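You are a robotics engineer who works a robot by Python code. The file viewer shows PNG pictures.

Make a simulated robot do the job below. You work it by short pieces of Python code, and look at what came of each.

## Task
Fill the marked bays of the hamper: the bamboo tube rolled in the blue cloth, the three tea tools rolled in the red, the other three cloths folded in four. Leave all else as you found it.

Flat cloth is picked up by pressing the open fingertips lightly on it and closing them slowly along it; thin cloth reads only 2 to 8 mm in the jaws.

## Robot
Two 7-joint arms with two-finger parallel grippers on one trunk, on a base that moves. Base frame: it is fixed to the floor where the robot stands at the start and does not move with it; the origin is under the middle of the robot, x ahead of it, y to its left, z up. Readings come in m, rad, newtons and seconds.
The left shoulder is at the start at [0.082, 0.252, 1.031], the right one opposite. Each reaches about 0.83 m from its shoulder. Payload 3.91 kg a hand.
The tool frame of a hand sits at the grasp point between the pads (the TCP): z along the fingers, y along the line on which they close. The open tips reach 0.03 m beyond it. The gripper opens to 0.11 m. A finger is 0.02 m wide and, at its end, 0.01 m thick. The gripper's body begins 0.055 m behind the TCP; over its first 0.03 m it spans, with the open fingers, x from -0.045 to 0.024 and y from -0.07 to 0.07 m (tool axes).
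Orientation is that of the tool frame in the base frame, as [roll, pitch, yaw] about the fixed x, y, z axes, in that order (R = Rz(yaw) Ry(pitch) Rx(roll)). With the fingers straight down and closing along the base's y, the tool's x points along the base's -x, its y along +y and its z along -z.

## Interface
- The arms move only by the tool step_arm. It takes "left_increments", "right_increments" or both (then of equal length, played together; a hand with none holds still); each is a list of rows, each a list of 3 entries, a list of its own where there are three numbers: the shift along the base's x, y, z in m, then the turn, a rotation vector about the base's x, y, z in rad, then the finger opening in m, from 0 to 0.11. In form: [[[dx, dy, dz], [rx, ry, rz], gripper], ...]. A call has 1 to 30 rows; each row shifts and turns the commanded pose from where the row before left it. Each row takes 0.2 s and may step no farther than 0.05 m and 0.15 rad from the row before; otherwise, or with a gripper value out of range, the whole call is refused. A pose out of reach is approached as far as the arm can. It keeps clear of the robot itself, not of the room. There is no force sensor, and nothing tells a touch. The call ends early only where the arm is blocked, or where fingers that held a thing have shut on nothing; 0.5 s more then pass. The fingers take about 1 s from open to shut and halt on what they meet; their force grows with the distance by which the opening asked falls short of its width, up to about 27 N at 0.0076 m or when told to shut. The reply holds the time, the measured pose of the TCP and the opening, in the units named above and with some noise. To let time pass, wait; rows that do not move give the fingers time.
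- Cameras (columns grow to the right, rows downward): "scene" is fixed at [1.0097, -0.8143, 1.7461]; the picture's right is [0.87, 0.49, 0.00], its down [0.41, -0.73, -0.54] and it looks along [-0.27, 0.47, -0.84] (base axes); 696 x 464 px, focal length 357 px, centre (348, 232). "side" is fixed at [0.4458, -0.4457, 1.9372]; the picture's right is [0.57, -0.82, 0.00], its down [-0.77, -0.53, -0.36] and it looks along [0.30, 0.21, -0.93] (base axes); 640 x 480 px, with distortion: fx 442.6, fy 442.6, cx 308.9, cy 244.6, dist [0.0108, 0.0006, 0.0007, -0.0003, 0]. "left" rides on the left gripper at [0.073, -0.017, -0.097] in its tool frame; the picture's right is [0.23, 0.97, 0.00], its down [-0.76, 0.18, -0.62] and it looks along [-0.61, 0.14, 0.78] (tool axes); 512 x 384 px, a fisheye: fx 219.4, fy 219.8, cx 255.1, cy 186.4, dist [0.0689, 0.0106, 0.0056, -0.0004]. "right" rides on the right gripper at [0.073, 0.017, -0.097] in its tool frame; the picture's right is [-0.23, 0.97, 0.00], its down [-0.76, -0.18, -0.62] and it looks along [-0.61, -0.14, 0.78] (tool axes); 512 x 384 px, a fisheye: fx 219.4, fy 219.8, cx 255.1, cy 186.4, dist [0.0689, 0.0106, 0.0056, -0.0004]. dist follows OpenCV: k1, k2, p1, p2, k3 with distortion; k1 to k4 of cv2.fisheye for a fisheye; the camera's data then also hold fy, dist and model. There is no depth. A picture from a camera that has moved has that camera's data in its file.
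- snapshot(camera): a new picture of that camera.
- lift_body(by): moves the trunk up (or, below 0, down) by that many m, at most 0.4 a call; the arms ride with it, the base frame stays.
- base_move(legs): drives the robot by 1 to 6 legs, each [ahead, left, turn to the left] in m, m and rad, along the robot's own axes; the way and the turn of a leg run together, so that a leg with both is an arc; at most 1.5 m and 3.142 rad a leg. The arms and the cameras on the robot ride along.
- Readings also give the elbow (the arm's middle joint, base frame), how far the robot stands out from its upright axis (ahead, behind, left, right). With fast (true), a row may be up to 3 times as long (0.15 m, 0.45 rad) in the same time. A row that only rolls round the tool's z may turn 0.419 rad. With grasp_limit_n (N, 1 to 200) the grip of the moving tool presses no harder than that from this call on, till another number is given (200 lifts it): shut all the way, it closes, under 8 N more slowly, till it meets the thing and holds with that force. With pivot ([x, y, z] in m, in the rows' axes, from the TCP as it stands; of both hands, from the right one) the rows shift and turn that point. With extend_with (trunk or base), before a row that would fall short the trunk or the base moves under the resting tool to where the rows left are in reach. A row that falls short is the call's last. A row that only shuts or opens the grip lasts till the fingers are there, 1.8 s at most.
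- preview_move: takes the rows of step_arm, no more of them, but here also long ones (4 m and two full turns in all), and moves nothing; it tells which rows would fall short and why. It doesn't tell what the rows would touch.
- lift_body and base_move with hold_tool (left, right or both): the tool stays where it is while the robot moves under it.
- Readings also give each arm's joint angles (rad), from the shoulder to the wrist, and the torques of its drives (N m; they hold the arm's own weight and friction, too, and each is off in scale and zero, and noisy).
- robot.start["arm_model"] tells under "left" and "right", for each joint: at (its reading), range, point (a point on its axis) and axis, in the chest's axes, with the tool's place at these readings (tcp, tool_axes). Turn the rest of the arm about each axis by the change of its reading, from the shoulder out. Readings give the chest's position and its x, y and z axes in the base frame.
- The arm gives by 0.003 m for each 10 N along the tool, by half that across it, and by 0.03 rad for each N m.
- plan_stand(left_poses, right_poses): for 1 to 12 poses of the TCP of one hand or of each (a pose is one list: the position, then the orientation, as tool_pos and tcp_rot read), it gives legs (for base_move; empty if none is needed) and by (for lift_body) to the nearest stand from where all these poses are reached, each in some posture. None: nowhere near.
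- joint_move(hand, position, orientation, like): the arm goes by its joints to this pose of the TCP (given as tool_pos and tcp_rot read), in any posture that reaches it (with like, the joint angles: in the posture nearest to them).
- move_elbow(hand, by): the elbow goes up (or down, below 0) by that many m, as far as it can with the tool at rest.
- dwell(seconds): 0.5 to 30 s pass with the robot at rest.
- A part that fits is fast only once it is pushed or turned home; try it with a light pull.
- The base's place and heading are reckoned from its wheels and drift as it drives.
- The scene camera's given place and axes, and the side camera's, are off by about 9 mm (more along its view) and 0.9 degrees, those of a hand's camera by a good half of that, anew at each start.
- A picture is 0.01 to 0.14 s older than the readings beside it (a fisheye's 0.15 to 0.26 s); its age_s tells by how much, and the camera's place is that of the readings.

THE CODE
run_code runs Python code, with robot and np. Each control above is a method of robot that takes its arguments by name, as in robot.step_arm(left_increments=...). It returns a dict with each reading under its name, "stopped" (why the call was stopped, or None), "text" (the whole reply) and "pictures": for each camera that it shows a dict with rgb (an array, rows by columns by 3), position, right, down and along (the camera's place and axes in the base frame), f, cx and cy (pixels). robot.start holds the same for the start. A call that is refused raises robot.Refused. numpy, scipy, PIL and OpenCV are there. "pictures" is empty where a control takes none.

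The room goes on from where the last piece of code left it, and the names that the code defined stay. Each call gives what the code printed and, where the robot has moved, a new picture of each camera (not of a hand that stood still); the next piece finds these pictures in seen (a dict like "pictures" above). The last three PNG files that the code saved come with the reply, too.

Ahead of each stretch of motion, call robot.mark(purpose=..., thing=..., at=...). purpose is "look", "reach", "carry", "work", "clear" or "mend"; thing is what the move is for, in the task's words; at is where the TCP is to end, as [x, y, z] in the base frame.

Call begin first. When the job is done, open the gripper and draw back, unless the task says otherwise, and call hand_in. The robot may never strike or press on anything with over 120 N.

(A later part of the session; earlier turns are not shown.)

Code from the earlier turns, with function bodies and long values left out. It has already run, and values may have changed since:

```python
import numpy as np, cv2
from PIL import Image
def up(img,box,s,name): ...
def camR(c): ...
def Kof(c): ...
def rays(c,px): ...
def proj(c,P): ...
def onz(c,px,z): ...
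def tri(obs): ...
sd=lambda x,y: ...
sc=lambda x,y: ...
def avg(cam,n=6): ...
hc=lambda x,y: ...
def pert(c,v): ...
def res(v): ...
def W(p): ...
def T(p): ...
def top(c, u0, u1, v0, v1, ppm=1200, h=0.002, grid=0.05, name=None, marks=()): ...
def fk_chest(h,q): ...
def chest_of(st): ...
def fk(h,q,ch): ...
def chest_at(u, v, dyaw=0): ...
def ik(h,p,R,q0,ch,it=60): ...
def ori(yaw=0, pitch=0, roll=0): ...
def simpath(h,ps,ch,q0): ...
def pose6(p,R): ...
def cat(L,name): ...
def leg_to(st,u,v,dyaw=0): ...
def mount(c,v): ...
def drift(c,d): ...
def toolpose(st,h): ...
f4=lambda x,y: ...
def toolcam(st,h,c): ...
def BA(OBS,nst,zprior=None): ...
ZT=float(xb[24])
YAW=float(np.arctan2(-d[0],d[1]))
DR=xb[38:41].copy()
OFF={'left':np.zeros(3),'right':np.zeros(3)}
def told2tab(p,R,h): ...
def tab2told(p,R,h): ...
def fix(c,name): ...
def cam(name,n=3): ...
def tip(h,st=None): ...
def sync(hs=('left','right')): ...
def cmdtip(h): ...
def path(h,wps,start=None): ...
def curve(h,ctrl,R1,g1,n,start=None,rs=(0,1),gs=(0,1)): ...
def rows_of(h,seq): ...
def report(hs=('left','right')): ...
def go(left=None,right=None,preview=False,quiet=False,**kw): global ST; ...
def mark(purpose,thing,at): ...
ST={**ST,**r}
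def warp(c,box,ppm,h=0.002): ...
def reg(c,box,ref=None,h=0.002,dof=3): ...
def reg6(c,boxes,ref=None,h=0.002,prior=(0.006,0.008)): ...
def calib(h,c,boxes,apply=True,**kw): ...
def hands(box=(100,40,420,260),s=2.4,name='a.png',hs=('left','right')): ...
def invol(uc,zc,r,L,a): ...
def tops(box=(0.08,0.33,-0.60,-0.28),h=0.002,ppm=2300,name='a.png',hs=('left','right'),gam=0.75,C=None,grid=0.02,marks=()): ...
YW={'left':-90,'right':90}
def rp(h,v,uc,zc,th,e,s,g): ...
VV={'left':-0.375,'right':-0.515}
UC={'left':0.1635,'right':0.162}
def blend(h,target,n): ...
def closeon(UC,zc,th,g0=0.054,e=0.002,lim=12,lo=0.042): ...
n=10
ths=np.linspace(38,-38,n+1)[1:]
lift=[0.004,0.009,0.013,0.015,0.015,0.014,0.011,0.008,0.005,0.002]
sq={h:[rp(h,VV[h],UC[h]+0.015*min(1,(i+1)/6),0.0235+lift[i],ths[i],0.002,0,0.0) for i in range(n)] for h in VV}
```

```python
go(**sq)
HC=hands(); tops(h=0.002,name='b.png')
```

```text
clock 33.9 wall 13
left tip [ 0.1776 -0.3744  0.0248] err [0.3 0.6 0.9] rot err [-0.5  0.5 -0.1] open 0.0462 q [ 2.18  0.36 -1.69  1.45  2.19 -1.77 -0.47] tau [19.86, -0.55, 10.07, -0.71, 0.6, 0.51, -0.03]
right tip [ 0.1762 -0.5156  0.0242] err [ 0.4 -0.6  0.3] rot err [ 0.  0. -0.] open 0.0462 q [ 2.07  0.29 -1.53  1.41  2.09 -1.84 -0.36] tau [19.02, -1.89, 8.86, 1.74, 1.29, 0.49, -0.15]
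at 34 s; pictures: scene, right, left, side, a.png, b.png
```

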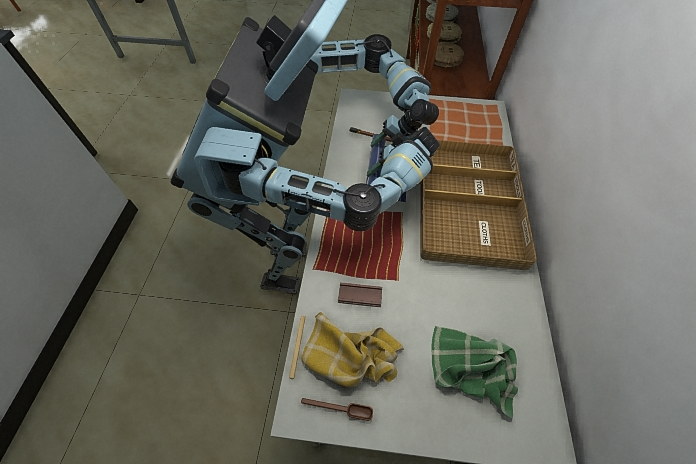

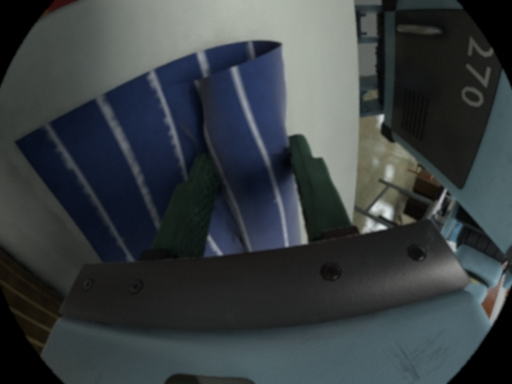

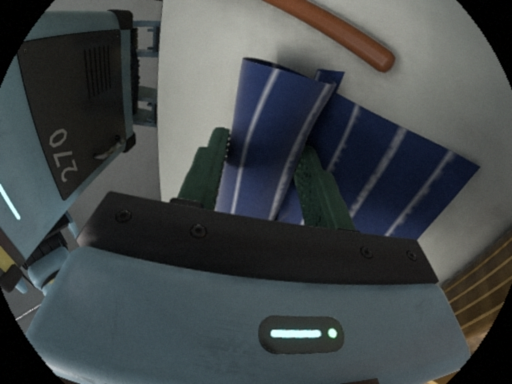

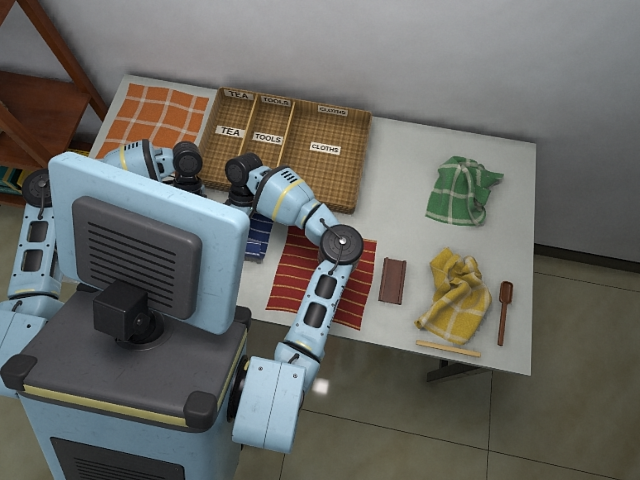

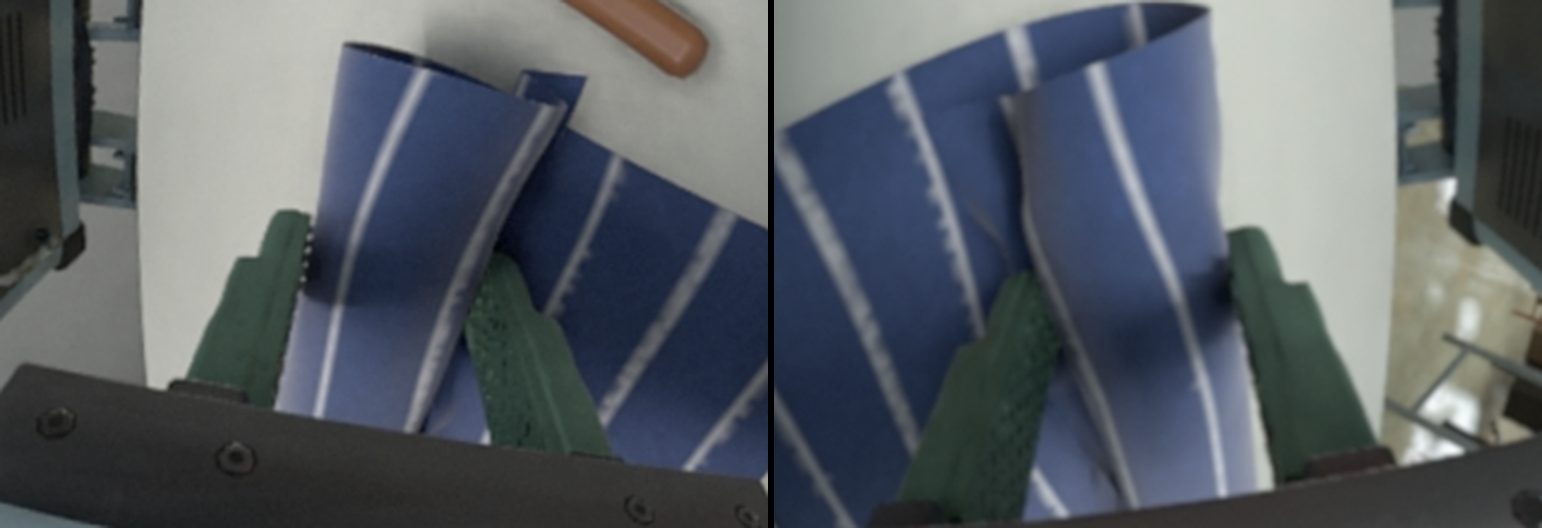

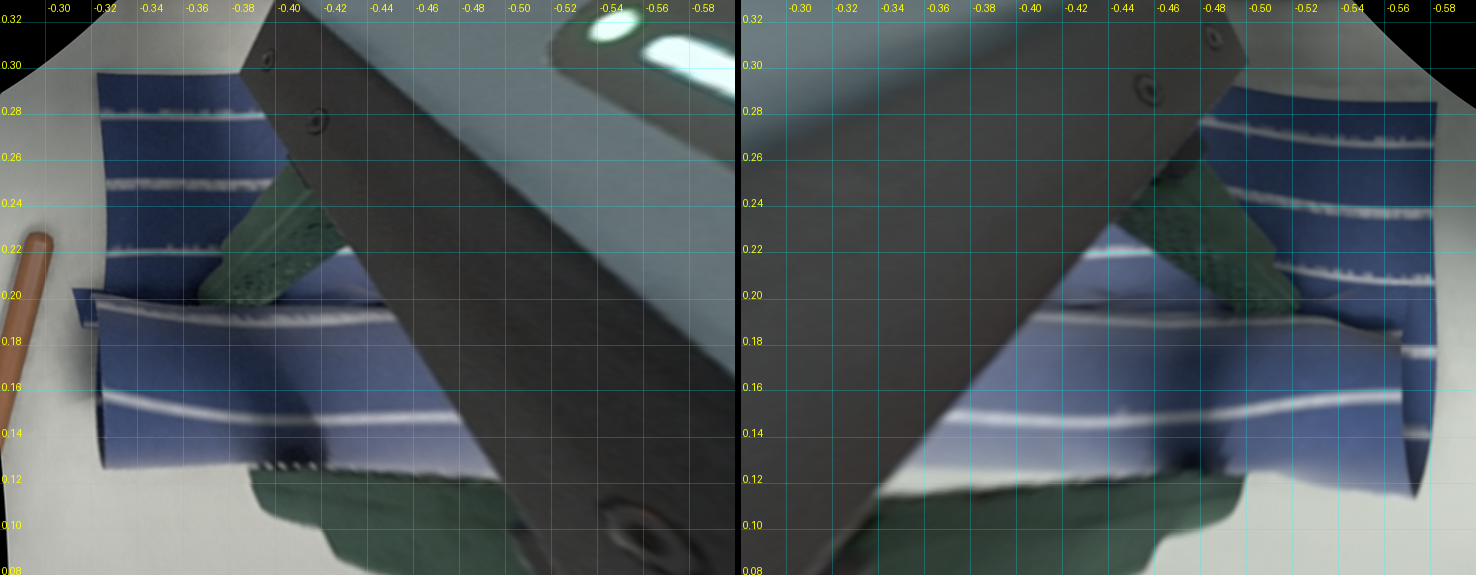

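```python
def back(UC,zc,th0,th1,g=0.066,n=10,rise=0.012,wide=0.012,s0=0.006):
    sq={}
    for h in VV:
        s=[rp(h,VV[h],UC[h],zc,th0,0.0,-s0*0.8,g)]
        for i in range(1,n+1):
            a=i/n; b=np.sin(np.pi*a)
            s.append(rp(h,VV[h],UC[h],zc,th0+(th1-th0)*a,-0.001-rise*b,s0*(2*a-1),g+wide*b))
        sq[h]=s
    return sq
UC={'left':0.1785,'right':0.177}
go(**back(UC,0.0245,-38,38))
HC=hands(); tops(h=0.0245,name='b.png')
```

```text
clock 36.7 wall 11
left tip [ 0.1818 -0.3752  0.0286] err [-0.8 -0.2 -0.4] rot err [-0.2  0.2  0. ] open 0.0662 q [ 2.43  0.44 -1.92  2.43  0.95 -1.53  0.5 ] tau [14.04, 1.89, 7.41, -0.26, -0.72, -0.47, -0.08]
right tip [ 0.1804 -0.5147  0.0298] err [-0.7  0.3  0.8] rot err [-0.  -0.3 -0.1] open 0.066 q [ 2.3   0.35 -1.8   2.37  0.94 -1.66  0.48] tau [13.45, 0.75, 6.78, 0.19, -0.58, -0.43, 0.04]
at 37 s; pictures: scene, right, left, side, a.png, b.png
```

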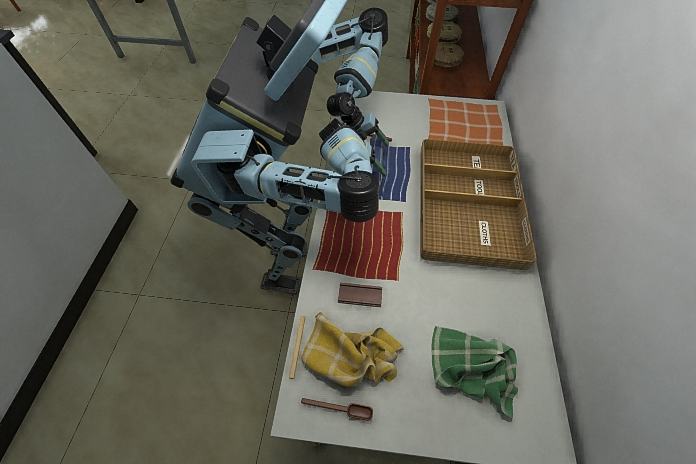

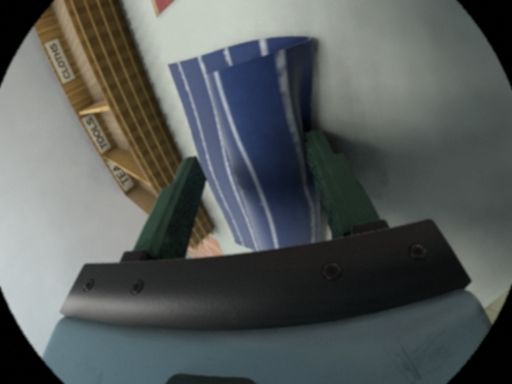

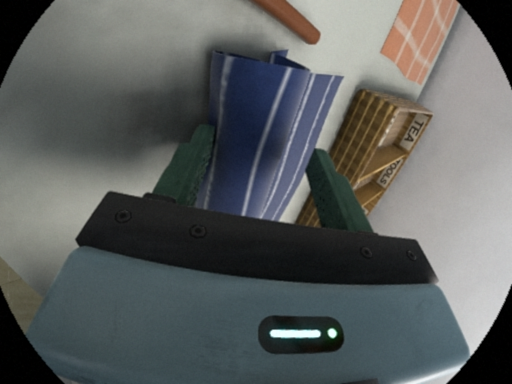

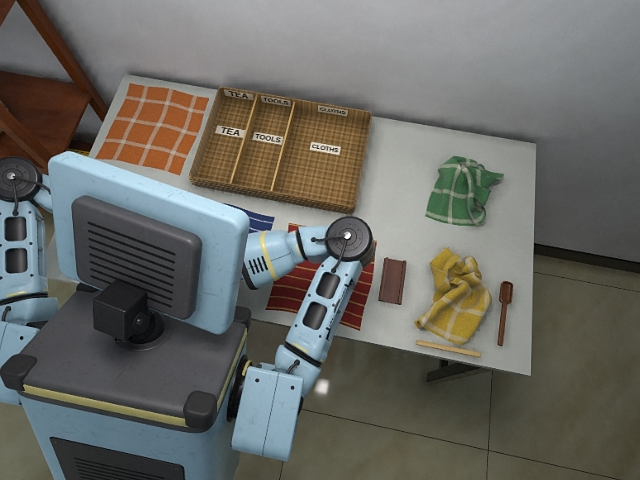

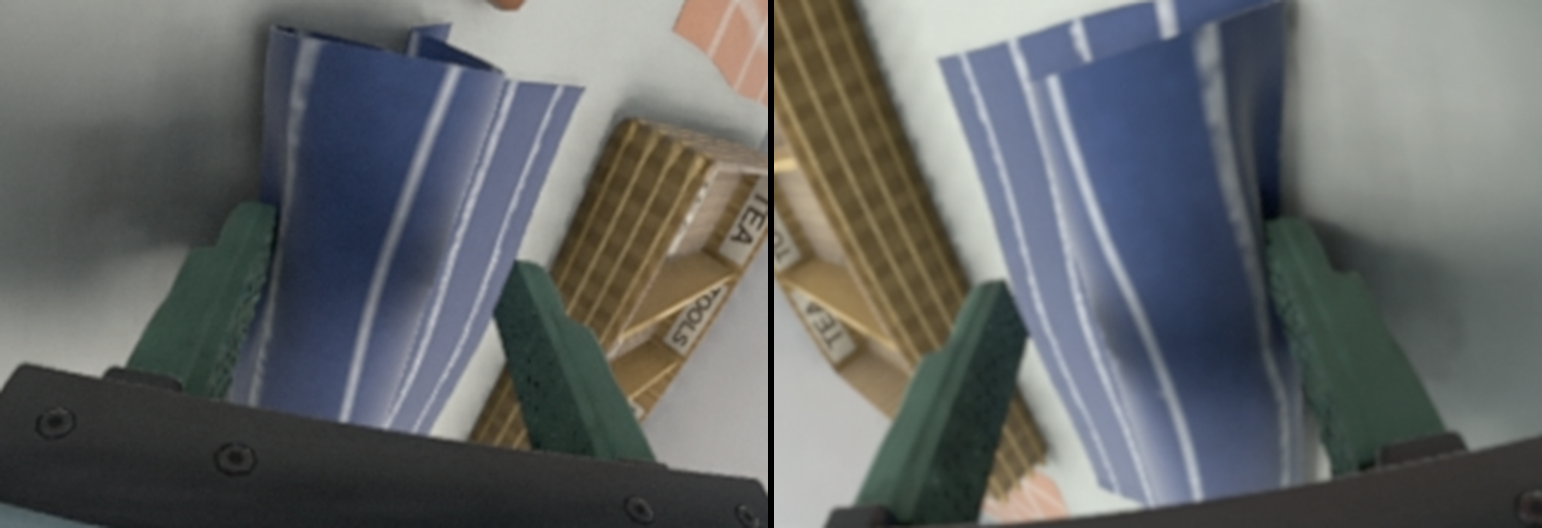

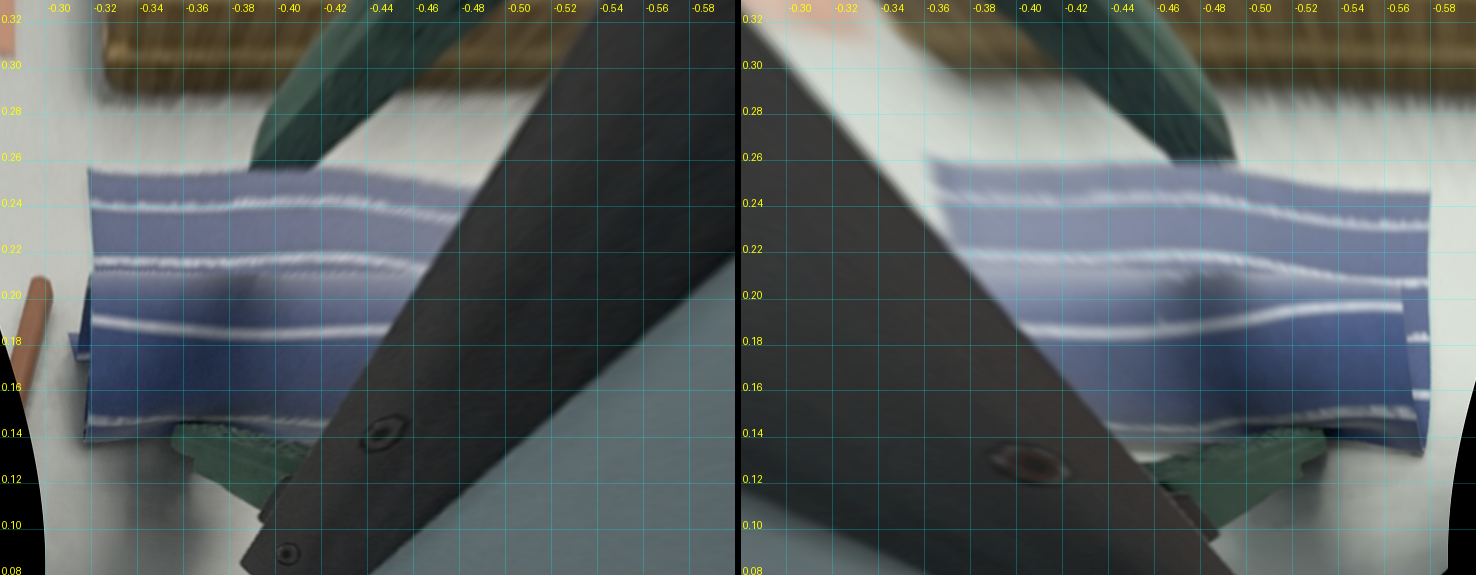

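```python
def stroke(UC,zc,th0,th1,du,dz=0.001,n=10,e=0.002,hump=0.0015):
    return {h:[rp(h,VV[h],UC[h]+du*i/n,zc+dz*i/n+hump*np.sin(np.pi*i/n)**0.5*(i<n),th0+(th1-th0)*i/n,e,0,0.0) for i in range(1,n+1)] for h in VV}
UC={'left':0.1755,'right':0.174}
closeon(UC,0.0245,38)
go(**stroke(UC,0.0245,38,-38,0.012))
HC=hands(); tops(h=0.002,name='b.png')
```

```text
clock 38.2 wall 6
left tip [ 0.1759 -0.3748  0.0231] err [-0.8  0.2  0.2] rot err [-0.2  0.2  0. ] open 0.0466 q [ 2.42  0.43 -1.92  2.44  0.93 -1.54  0.52] tau [13.89, 1.44, 7.27, -0.65, -0.49, -0.37, -0.16]
right tip [ 0.1748 -0.5147  0.0238] err [-0.5  0.3  0.9] rot err [-0.  -0.  -0.2] open 0.0466 q [ 2.29  0.34 -1.8   2.38  0.93 -1.67  0.5 ] tau [13.57, -0.15, 6.99, 0.09, -0.41, -0.36, -0.08]
clock 40.9 wall 15
left tip [ 0.185  -0.3747  0.0248] err [-1.2  0.3  0.9] rot err [-0.2  0.5 -0.1] open 0.0462 q [ 2.2   0.34 -1.73  1.4   2.22 -1.77 -0.51] tau [20.03, 0.96, 7.97, -0.58, -0.1, 0.07, 0.06]
right tip [ 0.1847 -0.5147  0.0254] err [-0.   0.3  1.4] rot err [-0.1 -0.  -0.1] open 0.0453 q [ 2.09  0.27 -1.56  1.36  2.11 -1.84 -0.4 ] tau [18.11, -0.9, 7.65, 1.57, 0.94, -0.34, -0.18]
at 41 s; pictures: scene, right, left, side, a.png, b.png
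```

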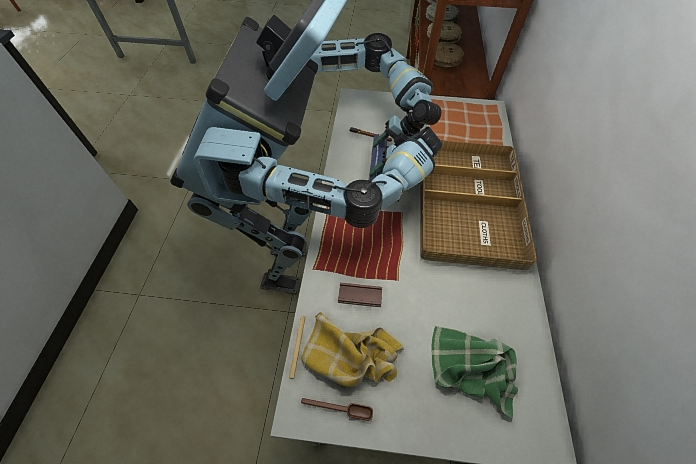

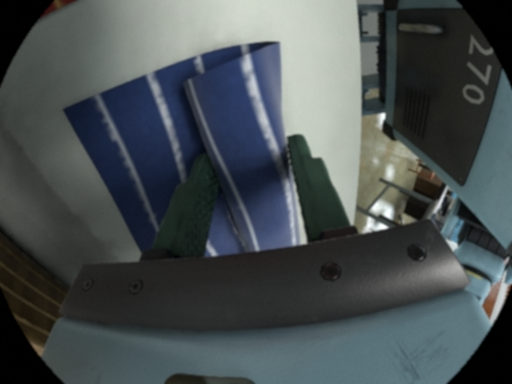

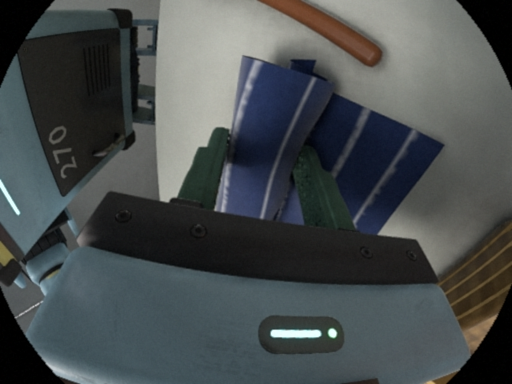

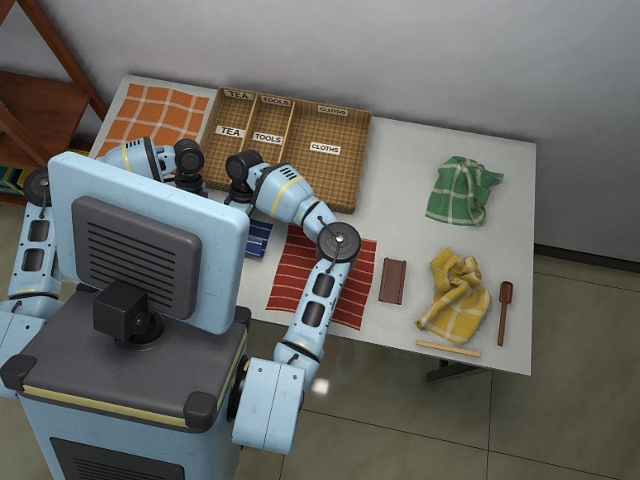

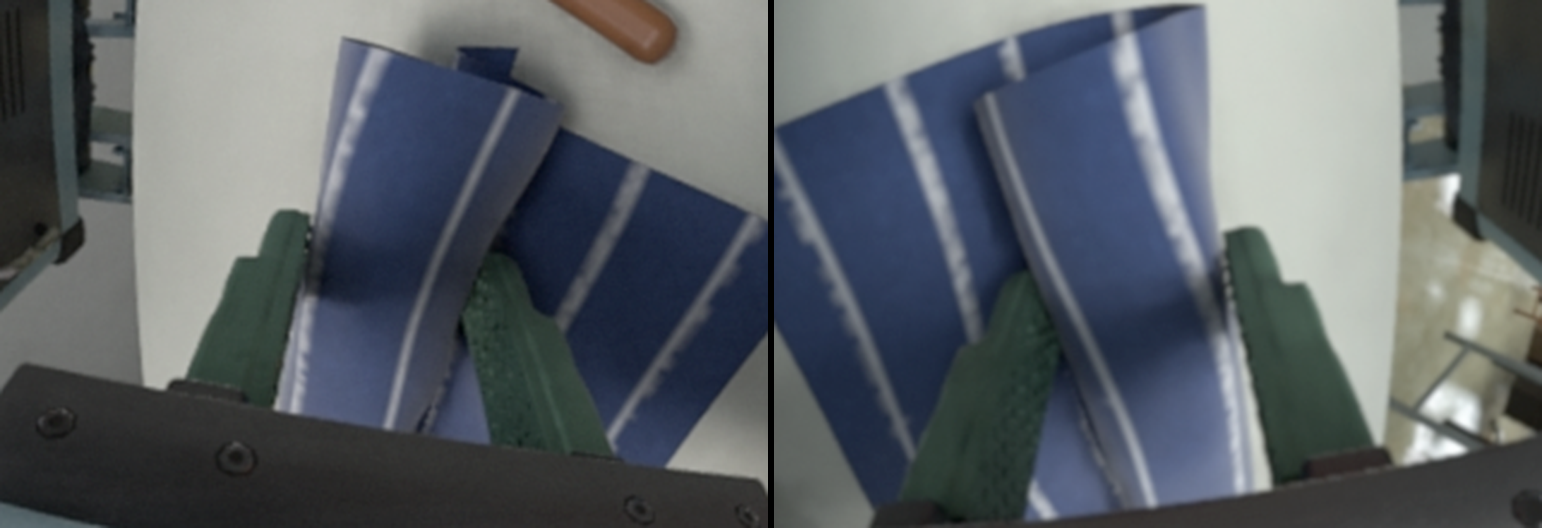

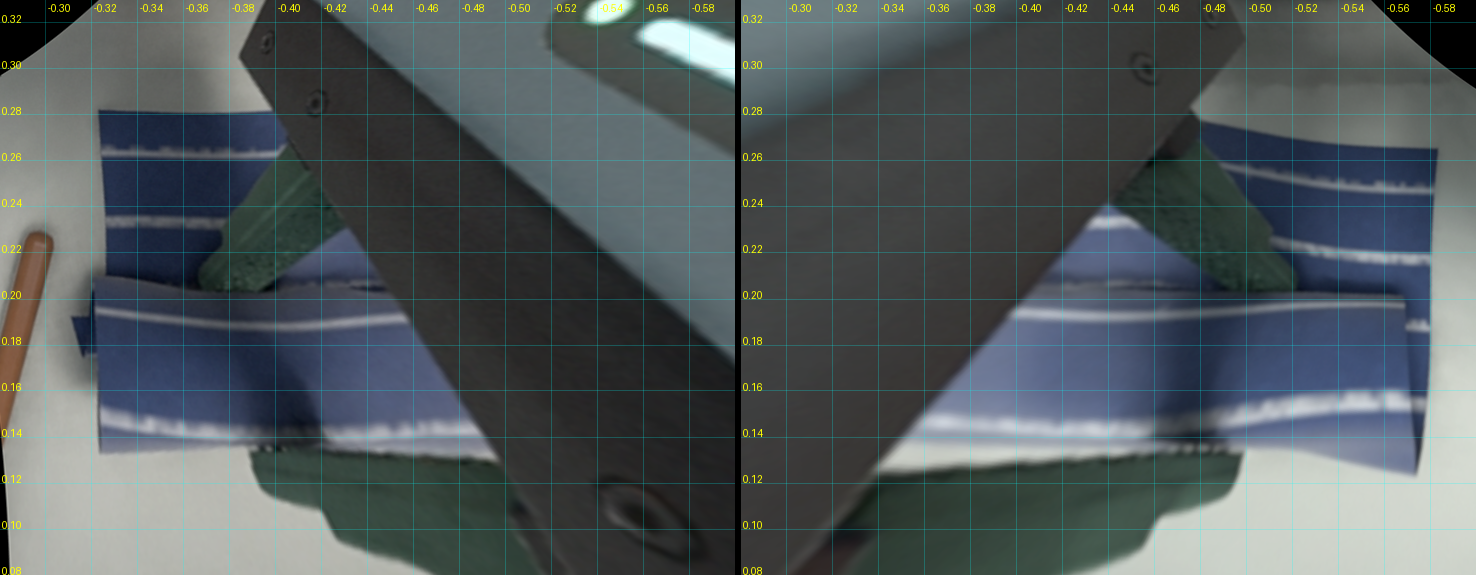

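```python
UC={'left':0.1865,'right':0.1855}
go(**back(UC,0.0255,-38,38))
HC=hands(); tops(h=0.0245,name='b.png')
```

```text
STOPPED stopped in row 11 (left hand): the arm was blocked; the commanded pose is now the measured one
left tip [ 0.1864 -0.3747  0.0581] err [-4.2  0.3 28.1] rot err [-0.2 17.1 -0.4] open 0.0689 q [ 2.52  0.51 -1.81  2.24  1.41 -1.38  0.18] tau [14.33, 0.3, 7.71, -1.76, -0.47, -0.28, -0.08]
right tip [ 0.1852 -0.5143  0.0579] err [-4.4  0.7 27.9] rot err [ 0.3 17.   0.1] open 0.0678 q [ 2.36  0.42 -1.65  2.19  1.35 -1.53  0.21] tau [14.75, -0.2, 7.28, -1.05, -0.39, -0.23, 0.02]
Traceback (most recent call last):
  File "code34", line 3, in <module>
    go(**back(UC,0.0255,-38,38))
    ~~^^^^^^^^^^^^^^^^^^^^^^^^^^
  File "code14", line 83, in go
    print('STOPPED',r['stopped']); report(list(RW)); sync(list(RW)); raise RuntimeError('stopped')
                                                                     ^^^^^^^^^^^^^^^^^^^^^^^^^^^^^
RuntimeError: stopped
at 43 s; pictures: scene, right, left, side
```

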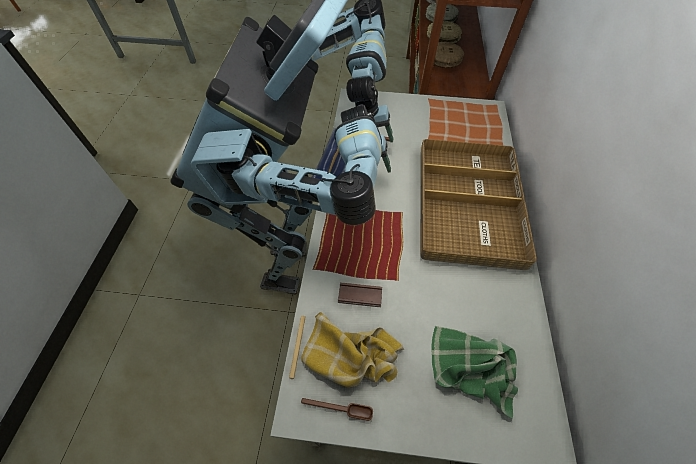

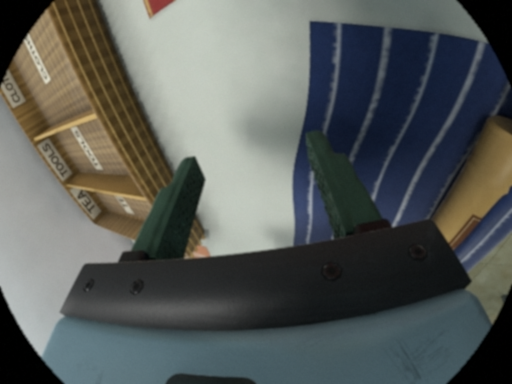

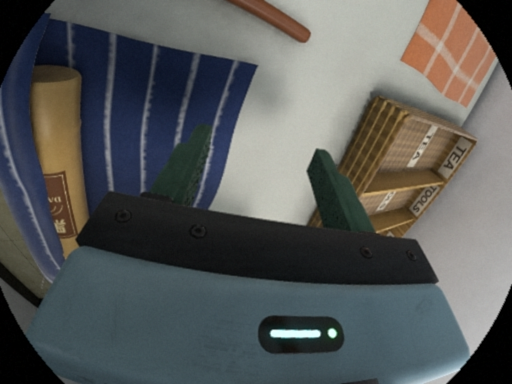

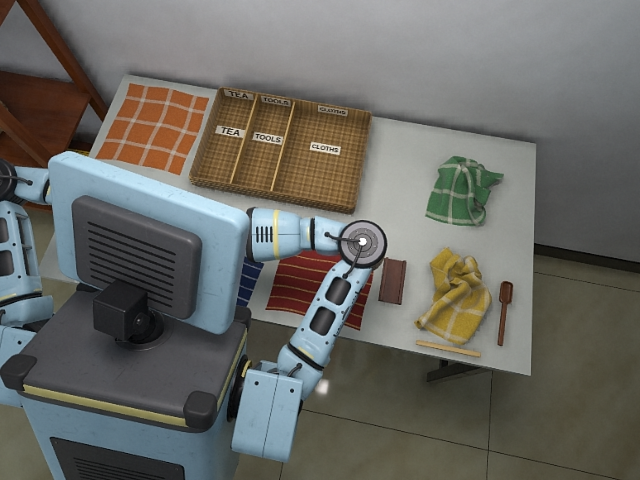

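```python
HC={h:cam(h,1) for h in('left','right')}; sc_=cam('scene',1)
cat([Image.fromarray(HC[h]['rgb']).resize((768,576),Image.LANCZOS) for h in HC],'a.png')
up(sc_['rgb'],(150,60,450,360),4,'b.png')
```

```text
at 45 s; pictures: a.png, b.png
```

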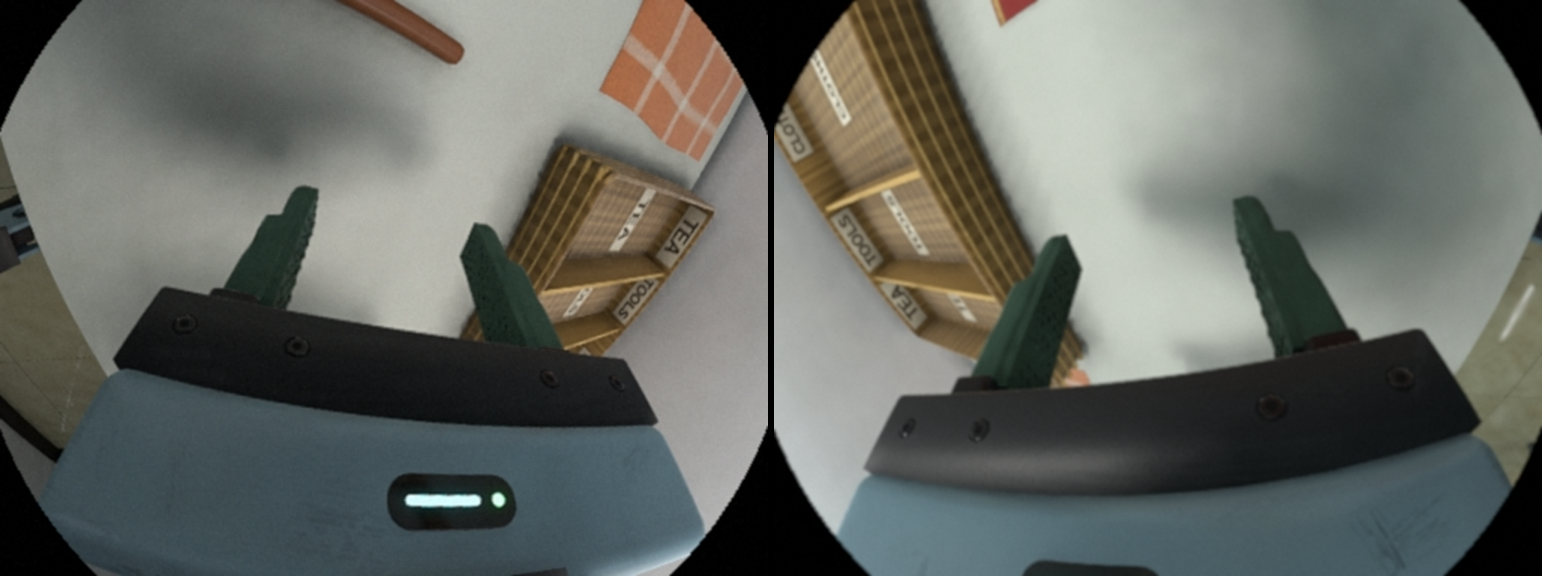

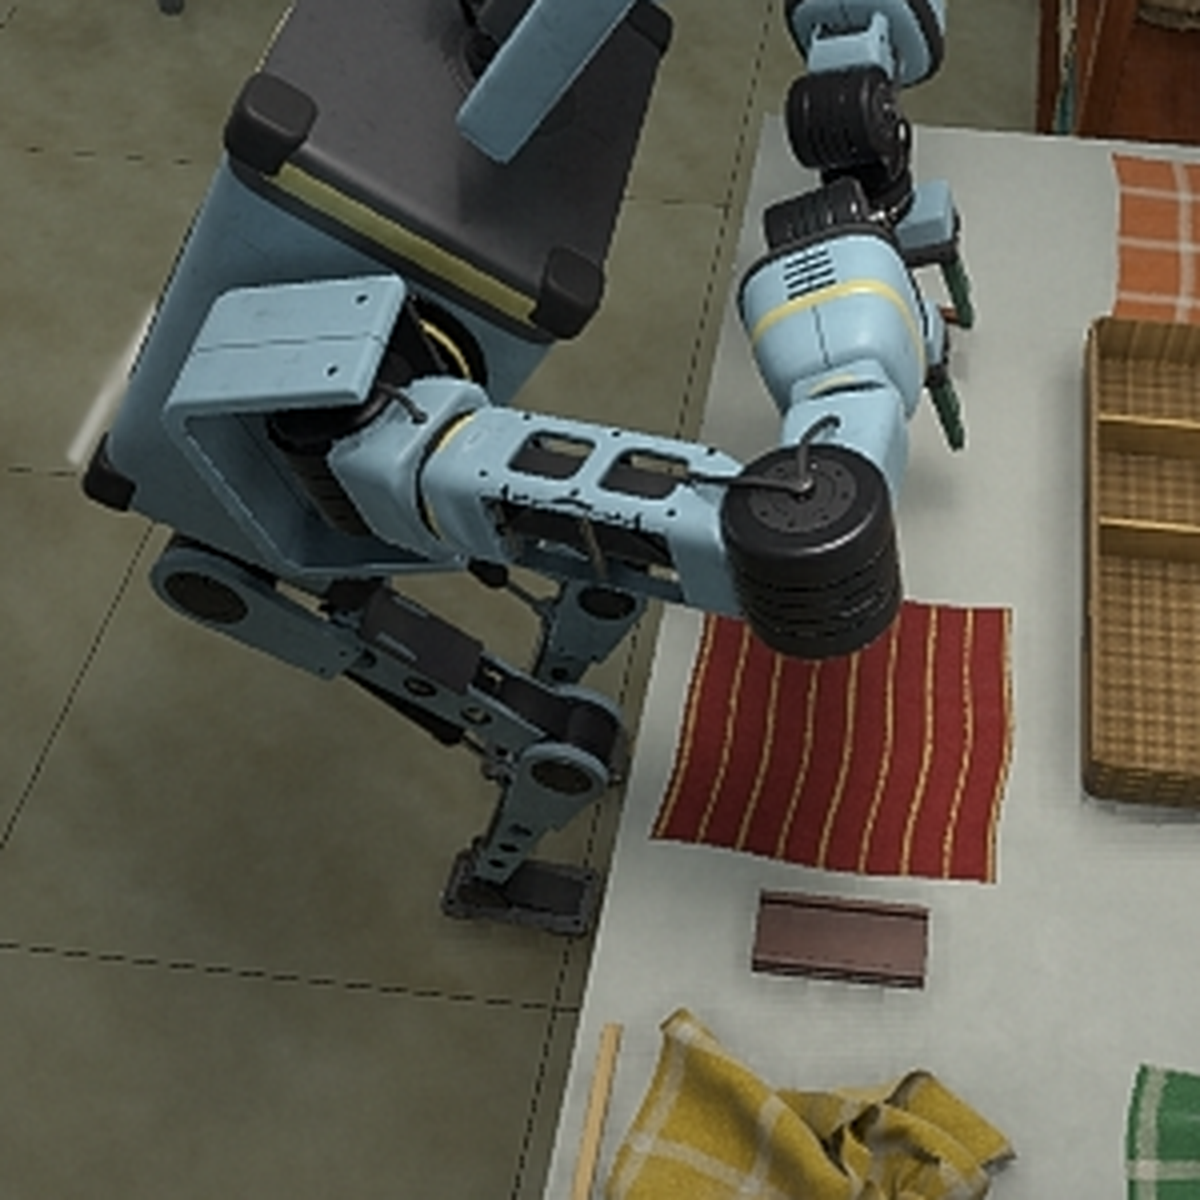

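```python
a=cam('scene',4); b=cam('side',4)
up(a['rgb'],(0,0,420,464),2.6,'a.png'); up(b['rgb'],(0,200,640,480),2.3,'b.png')
HC={h:cam(h,3) for h in('left','right')}
cat([Image.fromarray(HC['left']['rgb'][:, :130]).resize((390,1152),Image.LANCZOS),Image.fromarray(HC['right']['rgb'][:, 382:]).resize((390,1152),Image.LANCZOS)],'c.png')
```

```text
at 45 s; pictures: a.png, b.png, c.png
```

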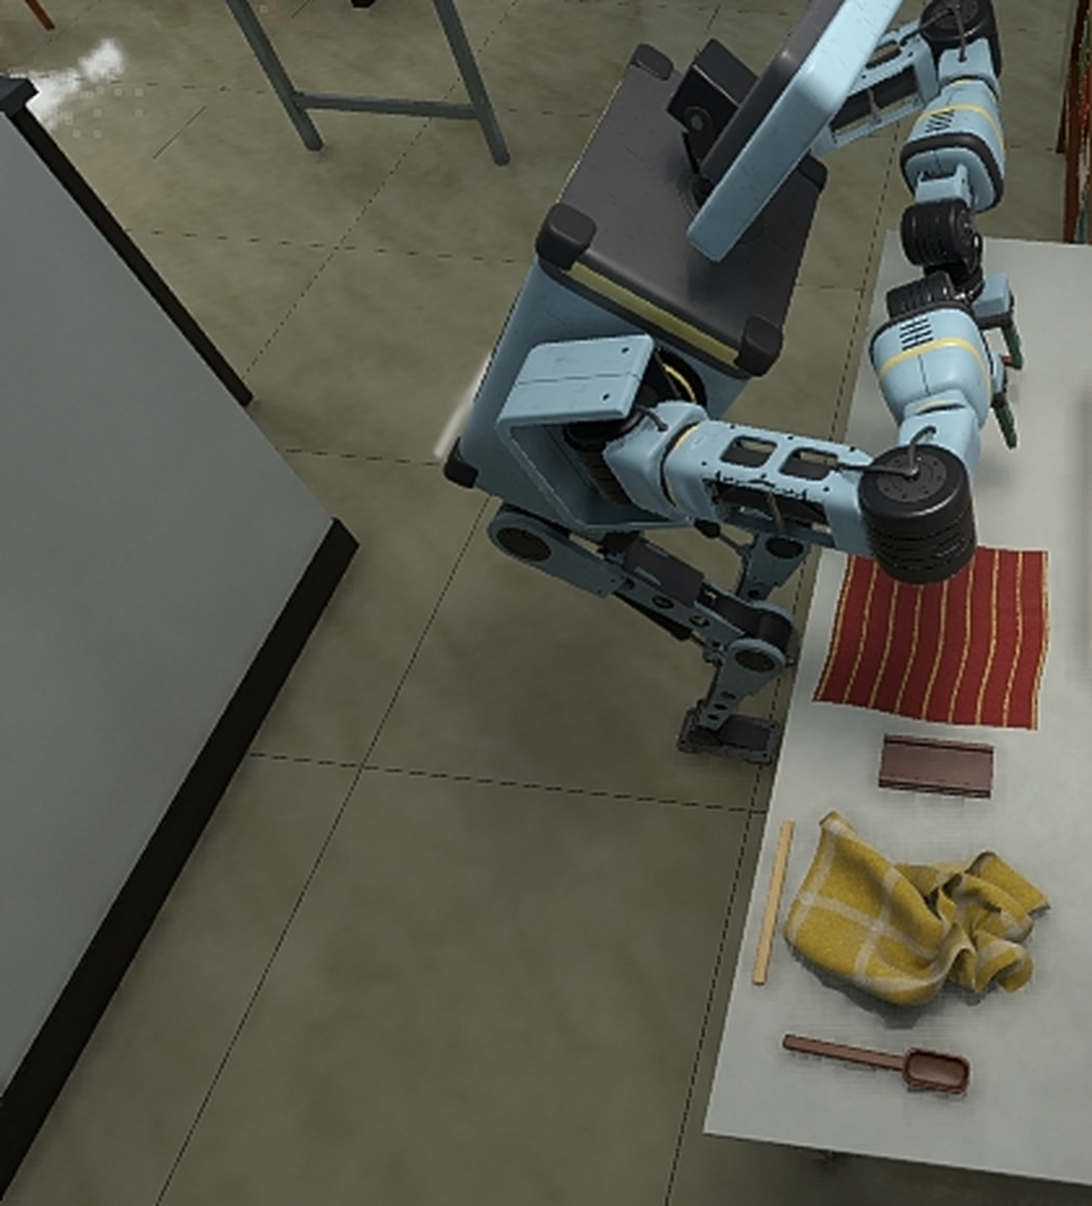

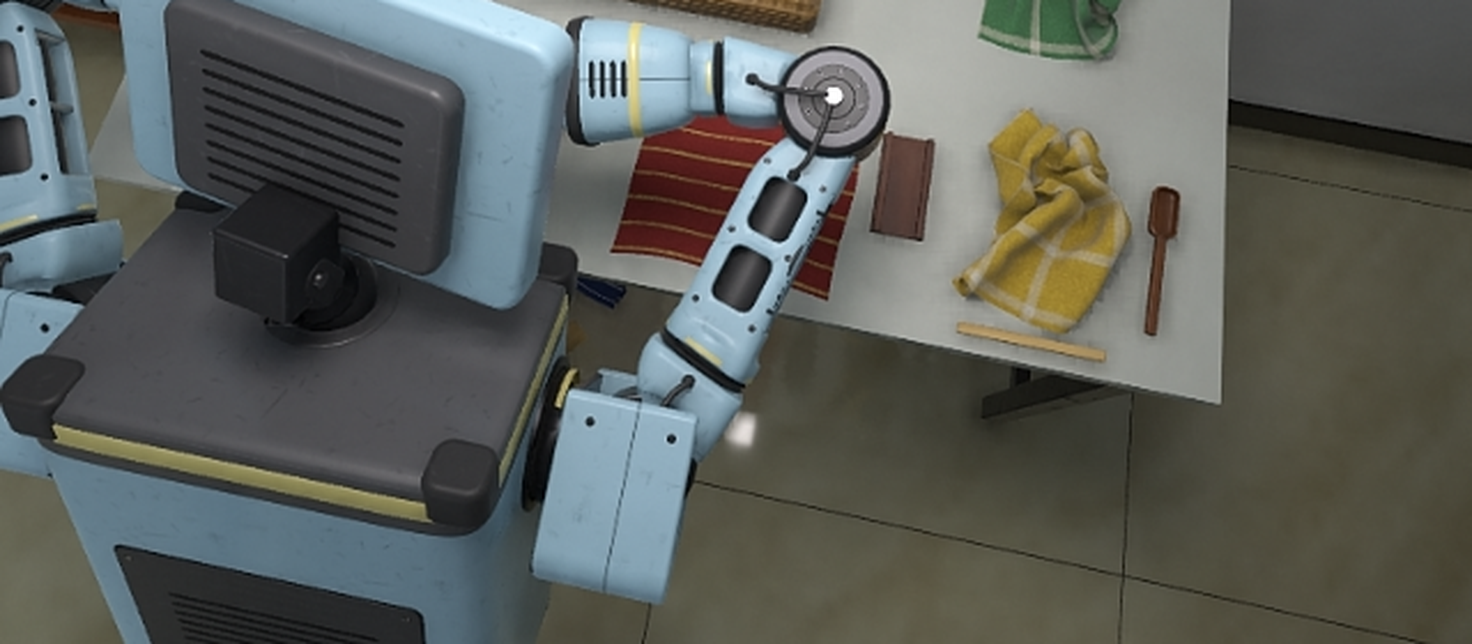

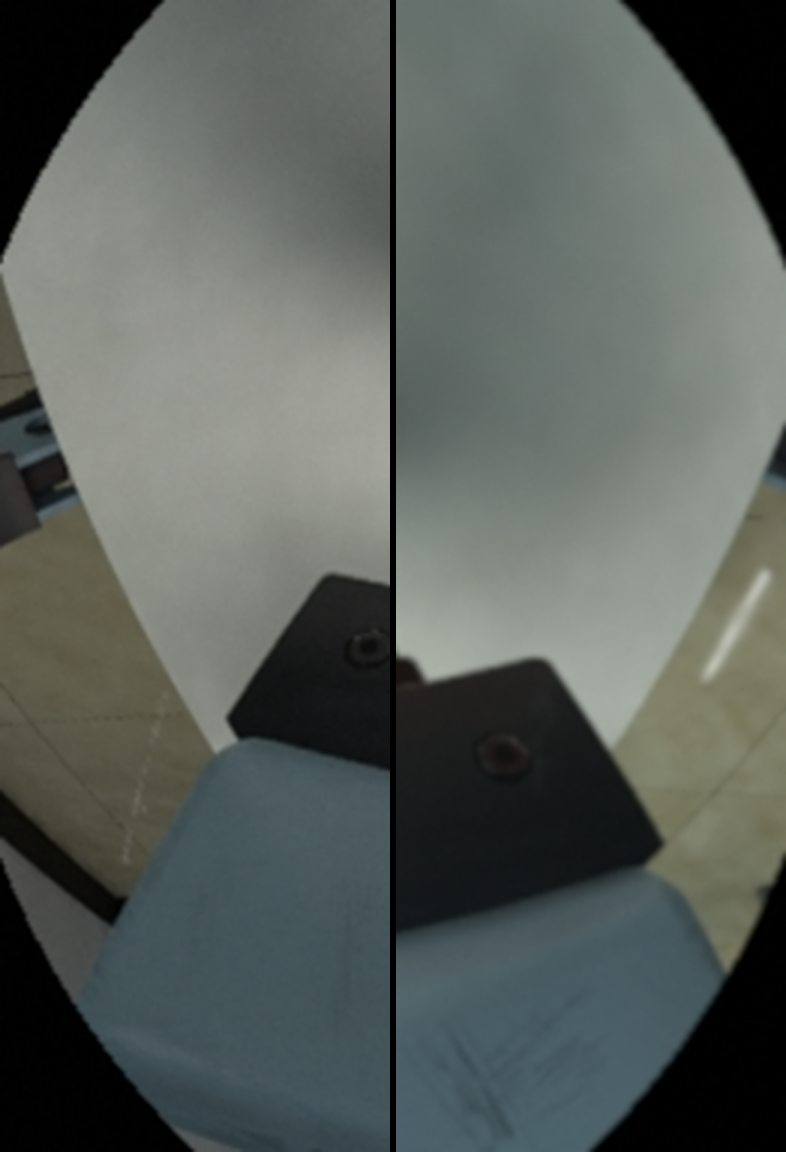

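```python
g=(255*(b['rgb']/255.)**0.6).astype(np.uint8); up(g,(225,300,305,380),10,'a.png')
print(T(onz(b,[(261,327),(272,327),(251,322),(249,346)],0.02)).round(3), T(b['position']), T(a['position']))
for p in([0.0,-0.45,-0.79],[0.12,-0.5,-0.79]):
  for hnd in('left','right'):
    r=robot.plan_stand(**{hnd+'_poses':[pose6(np.array(p)+[0,0,0.03],ori(0,0))]}); print(hnd,p,r['text'] if r else r)
```

```text
[[ 0.103 -0.51  -0.779]
 [ 0.112 -0.556 -0.779]
 [ 0.115 -0.463 -0.779]
 [ 0.014 -0.479 -0.779]] [-0.19501823 -0.7725557   1.13394451] [ 0.17634702 -1.33252882  0.93964417]
left [0.0, -0.45, -0.79] legs: [[-0.075, -0.075, 0.0], [0.0, 0.0, -0.524]]
by: -0.2
right [0.0, -0.45, -0.79] legs: [[-0.075, 0.075, 0.0], [0.0, 0.0, 0.524]]
by: -0.2
left [0.12, -0.5, -0.79] legs: [[0.0, 0.075, 0.0], [0.0, 0.0, -1.571]]
by: -0.2
right [0.12, -0.5, -0.79] legs: [[0.0, -0.15, 0.0], [0.0, 0.0, 1.571]]
by: -0.2
at 45 s; pictures: scene, side, a.png
```

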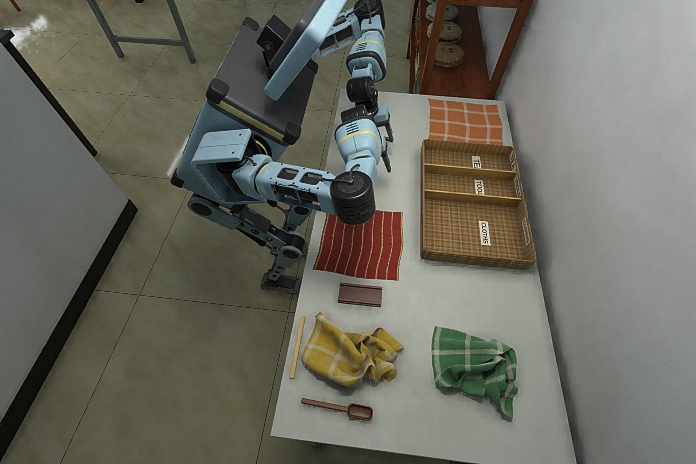

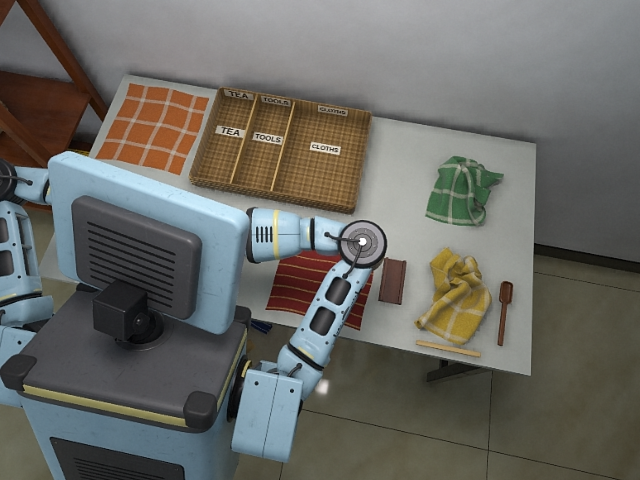

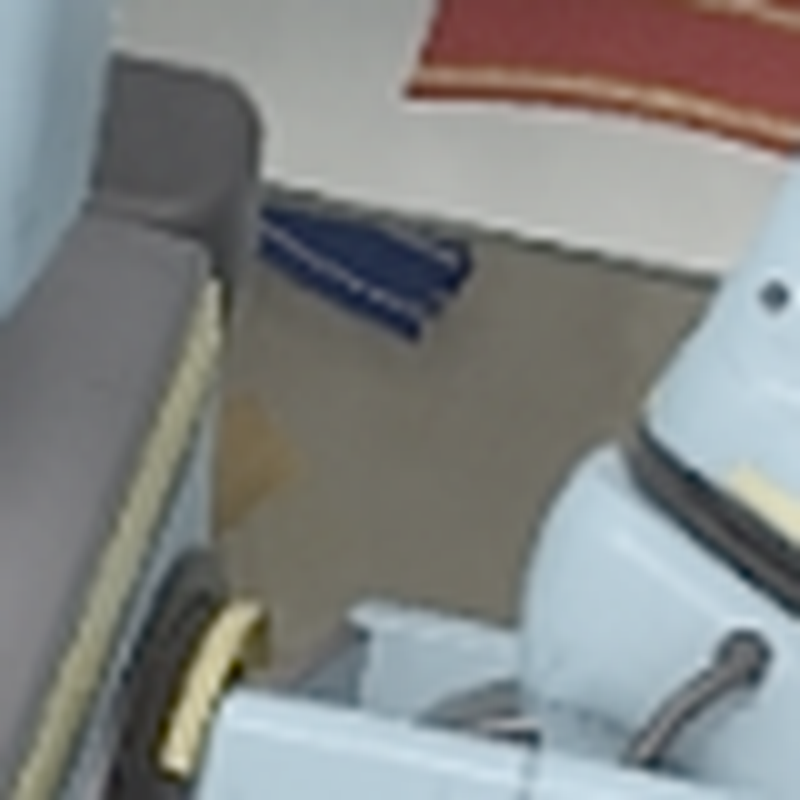

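```python
def base(legs,**kw):
    global ST
    r=robot.base_move(legs=legs,**kw); ST={**ST,**r}; sync()
    first=r['text'].split('clock:')[0].strip()
    print('base',first,r['stopped'],'clock',r['clock'],basepos().round(3)); return r
def basepos():
    x,y,th=ST['robot x, y, heading']; p,_=told2tab([x,y,0],np.eye(3),'left'); return np.array([p[0],p[1],th+DR[2]-YAW])
mark('mend','fallen bamboo tube and blue cloth',[-0.15,-0.5,0.05])
base([[-0.34,0.0,0.0]]); report()
a=cam('scene',3); b=cam('side',3); HC={h:cam(h) for h in('left','right')}
C={'side':b,**HC}
tops(box=(-0.35,0.35,-0.8,-0.1),h=-ZT+0.02,ppm=720,hs=('side','left','right'),C=C,gam=0.6,grid=0.05)
```

```text
base  None clock 48.0 [-0.585 -0.461  0.005]
left tip [-0.1368 -0.3757  0.0576] err [0. 0. 0.] rot err [0. 0. 0.] open 0.0689 q [ 2.52  0.51 -1.82  2.24  1.4  -1.38  0.18] tau [15.25, 1.33, 7.93, -1.57, -0.42, -0.16, -0.06]
right tip [-0.1381 -0.5152  0.0573] err [0. 0. 0.] rot err [0. 0. 0.] open 0.0678 q [ 2.36  0.42 -1.66  2.19  1.35 -1.53  0.21] tau [14.58, 0.27, 7.6, -0.86, -0.33, -0.14, -0.01]
at 48 s; pictures: scene, right, left, side, a.png
```

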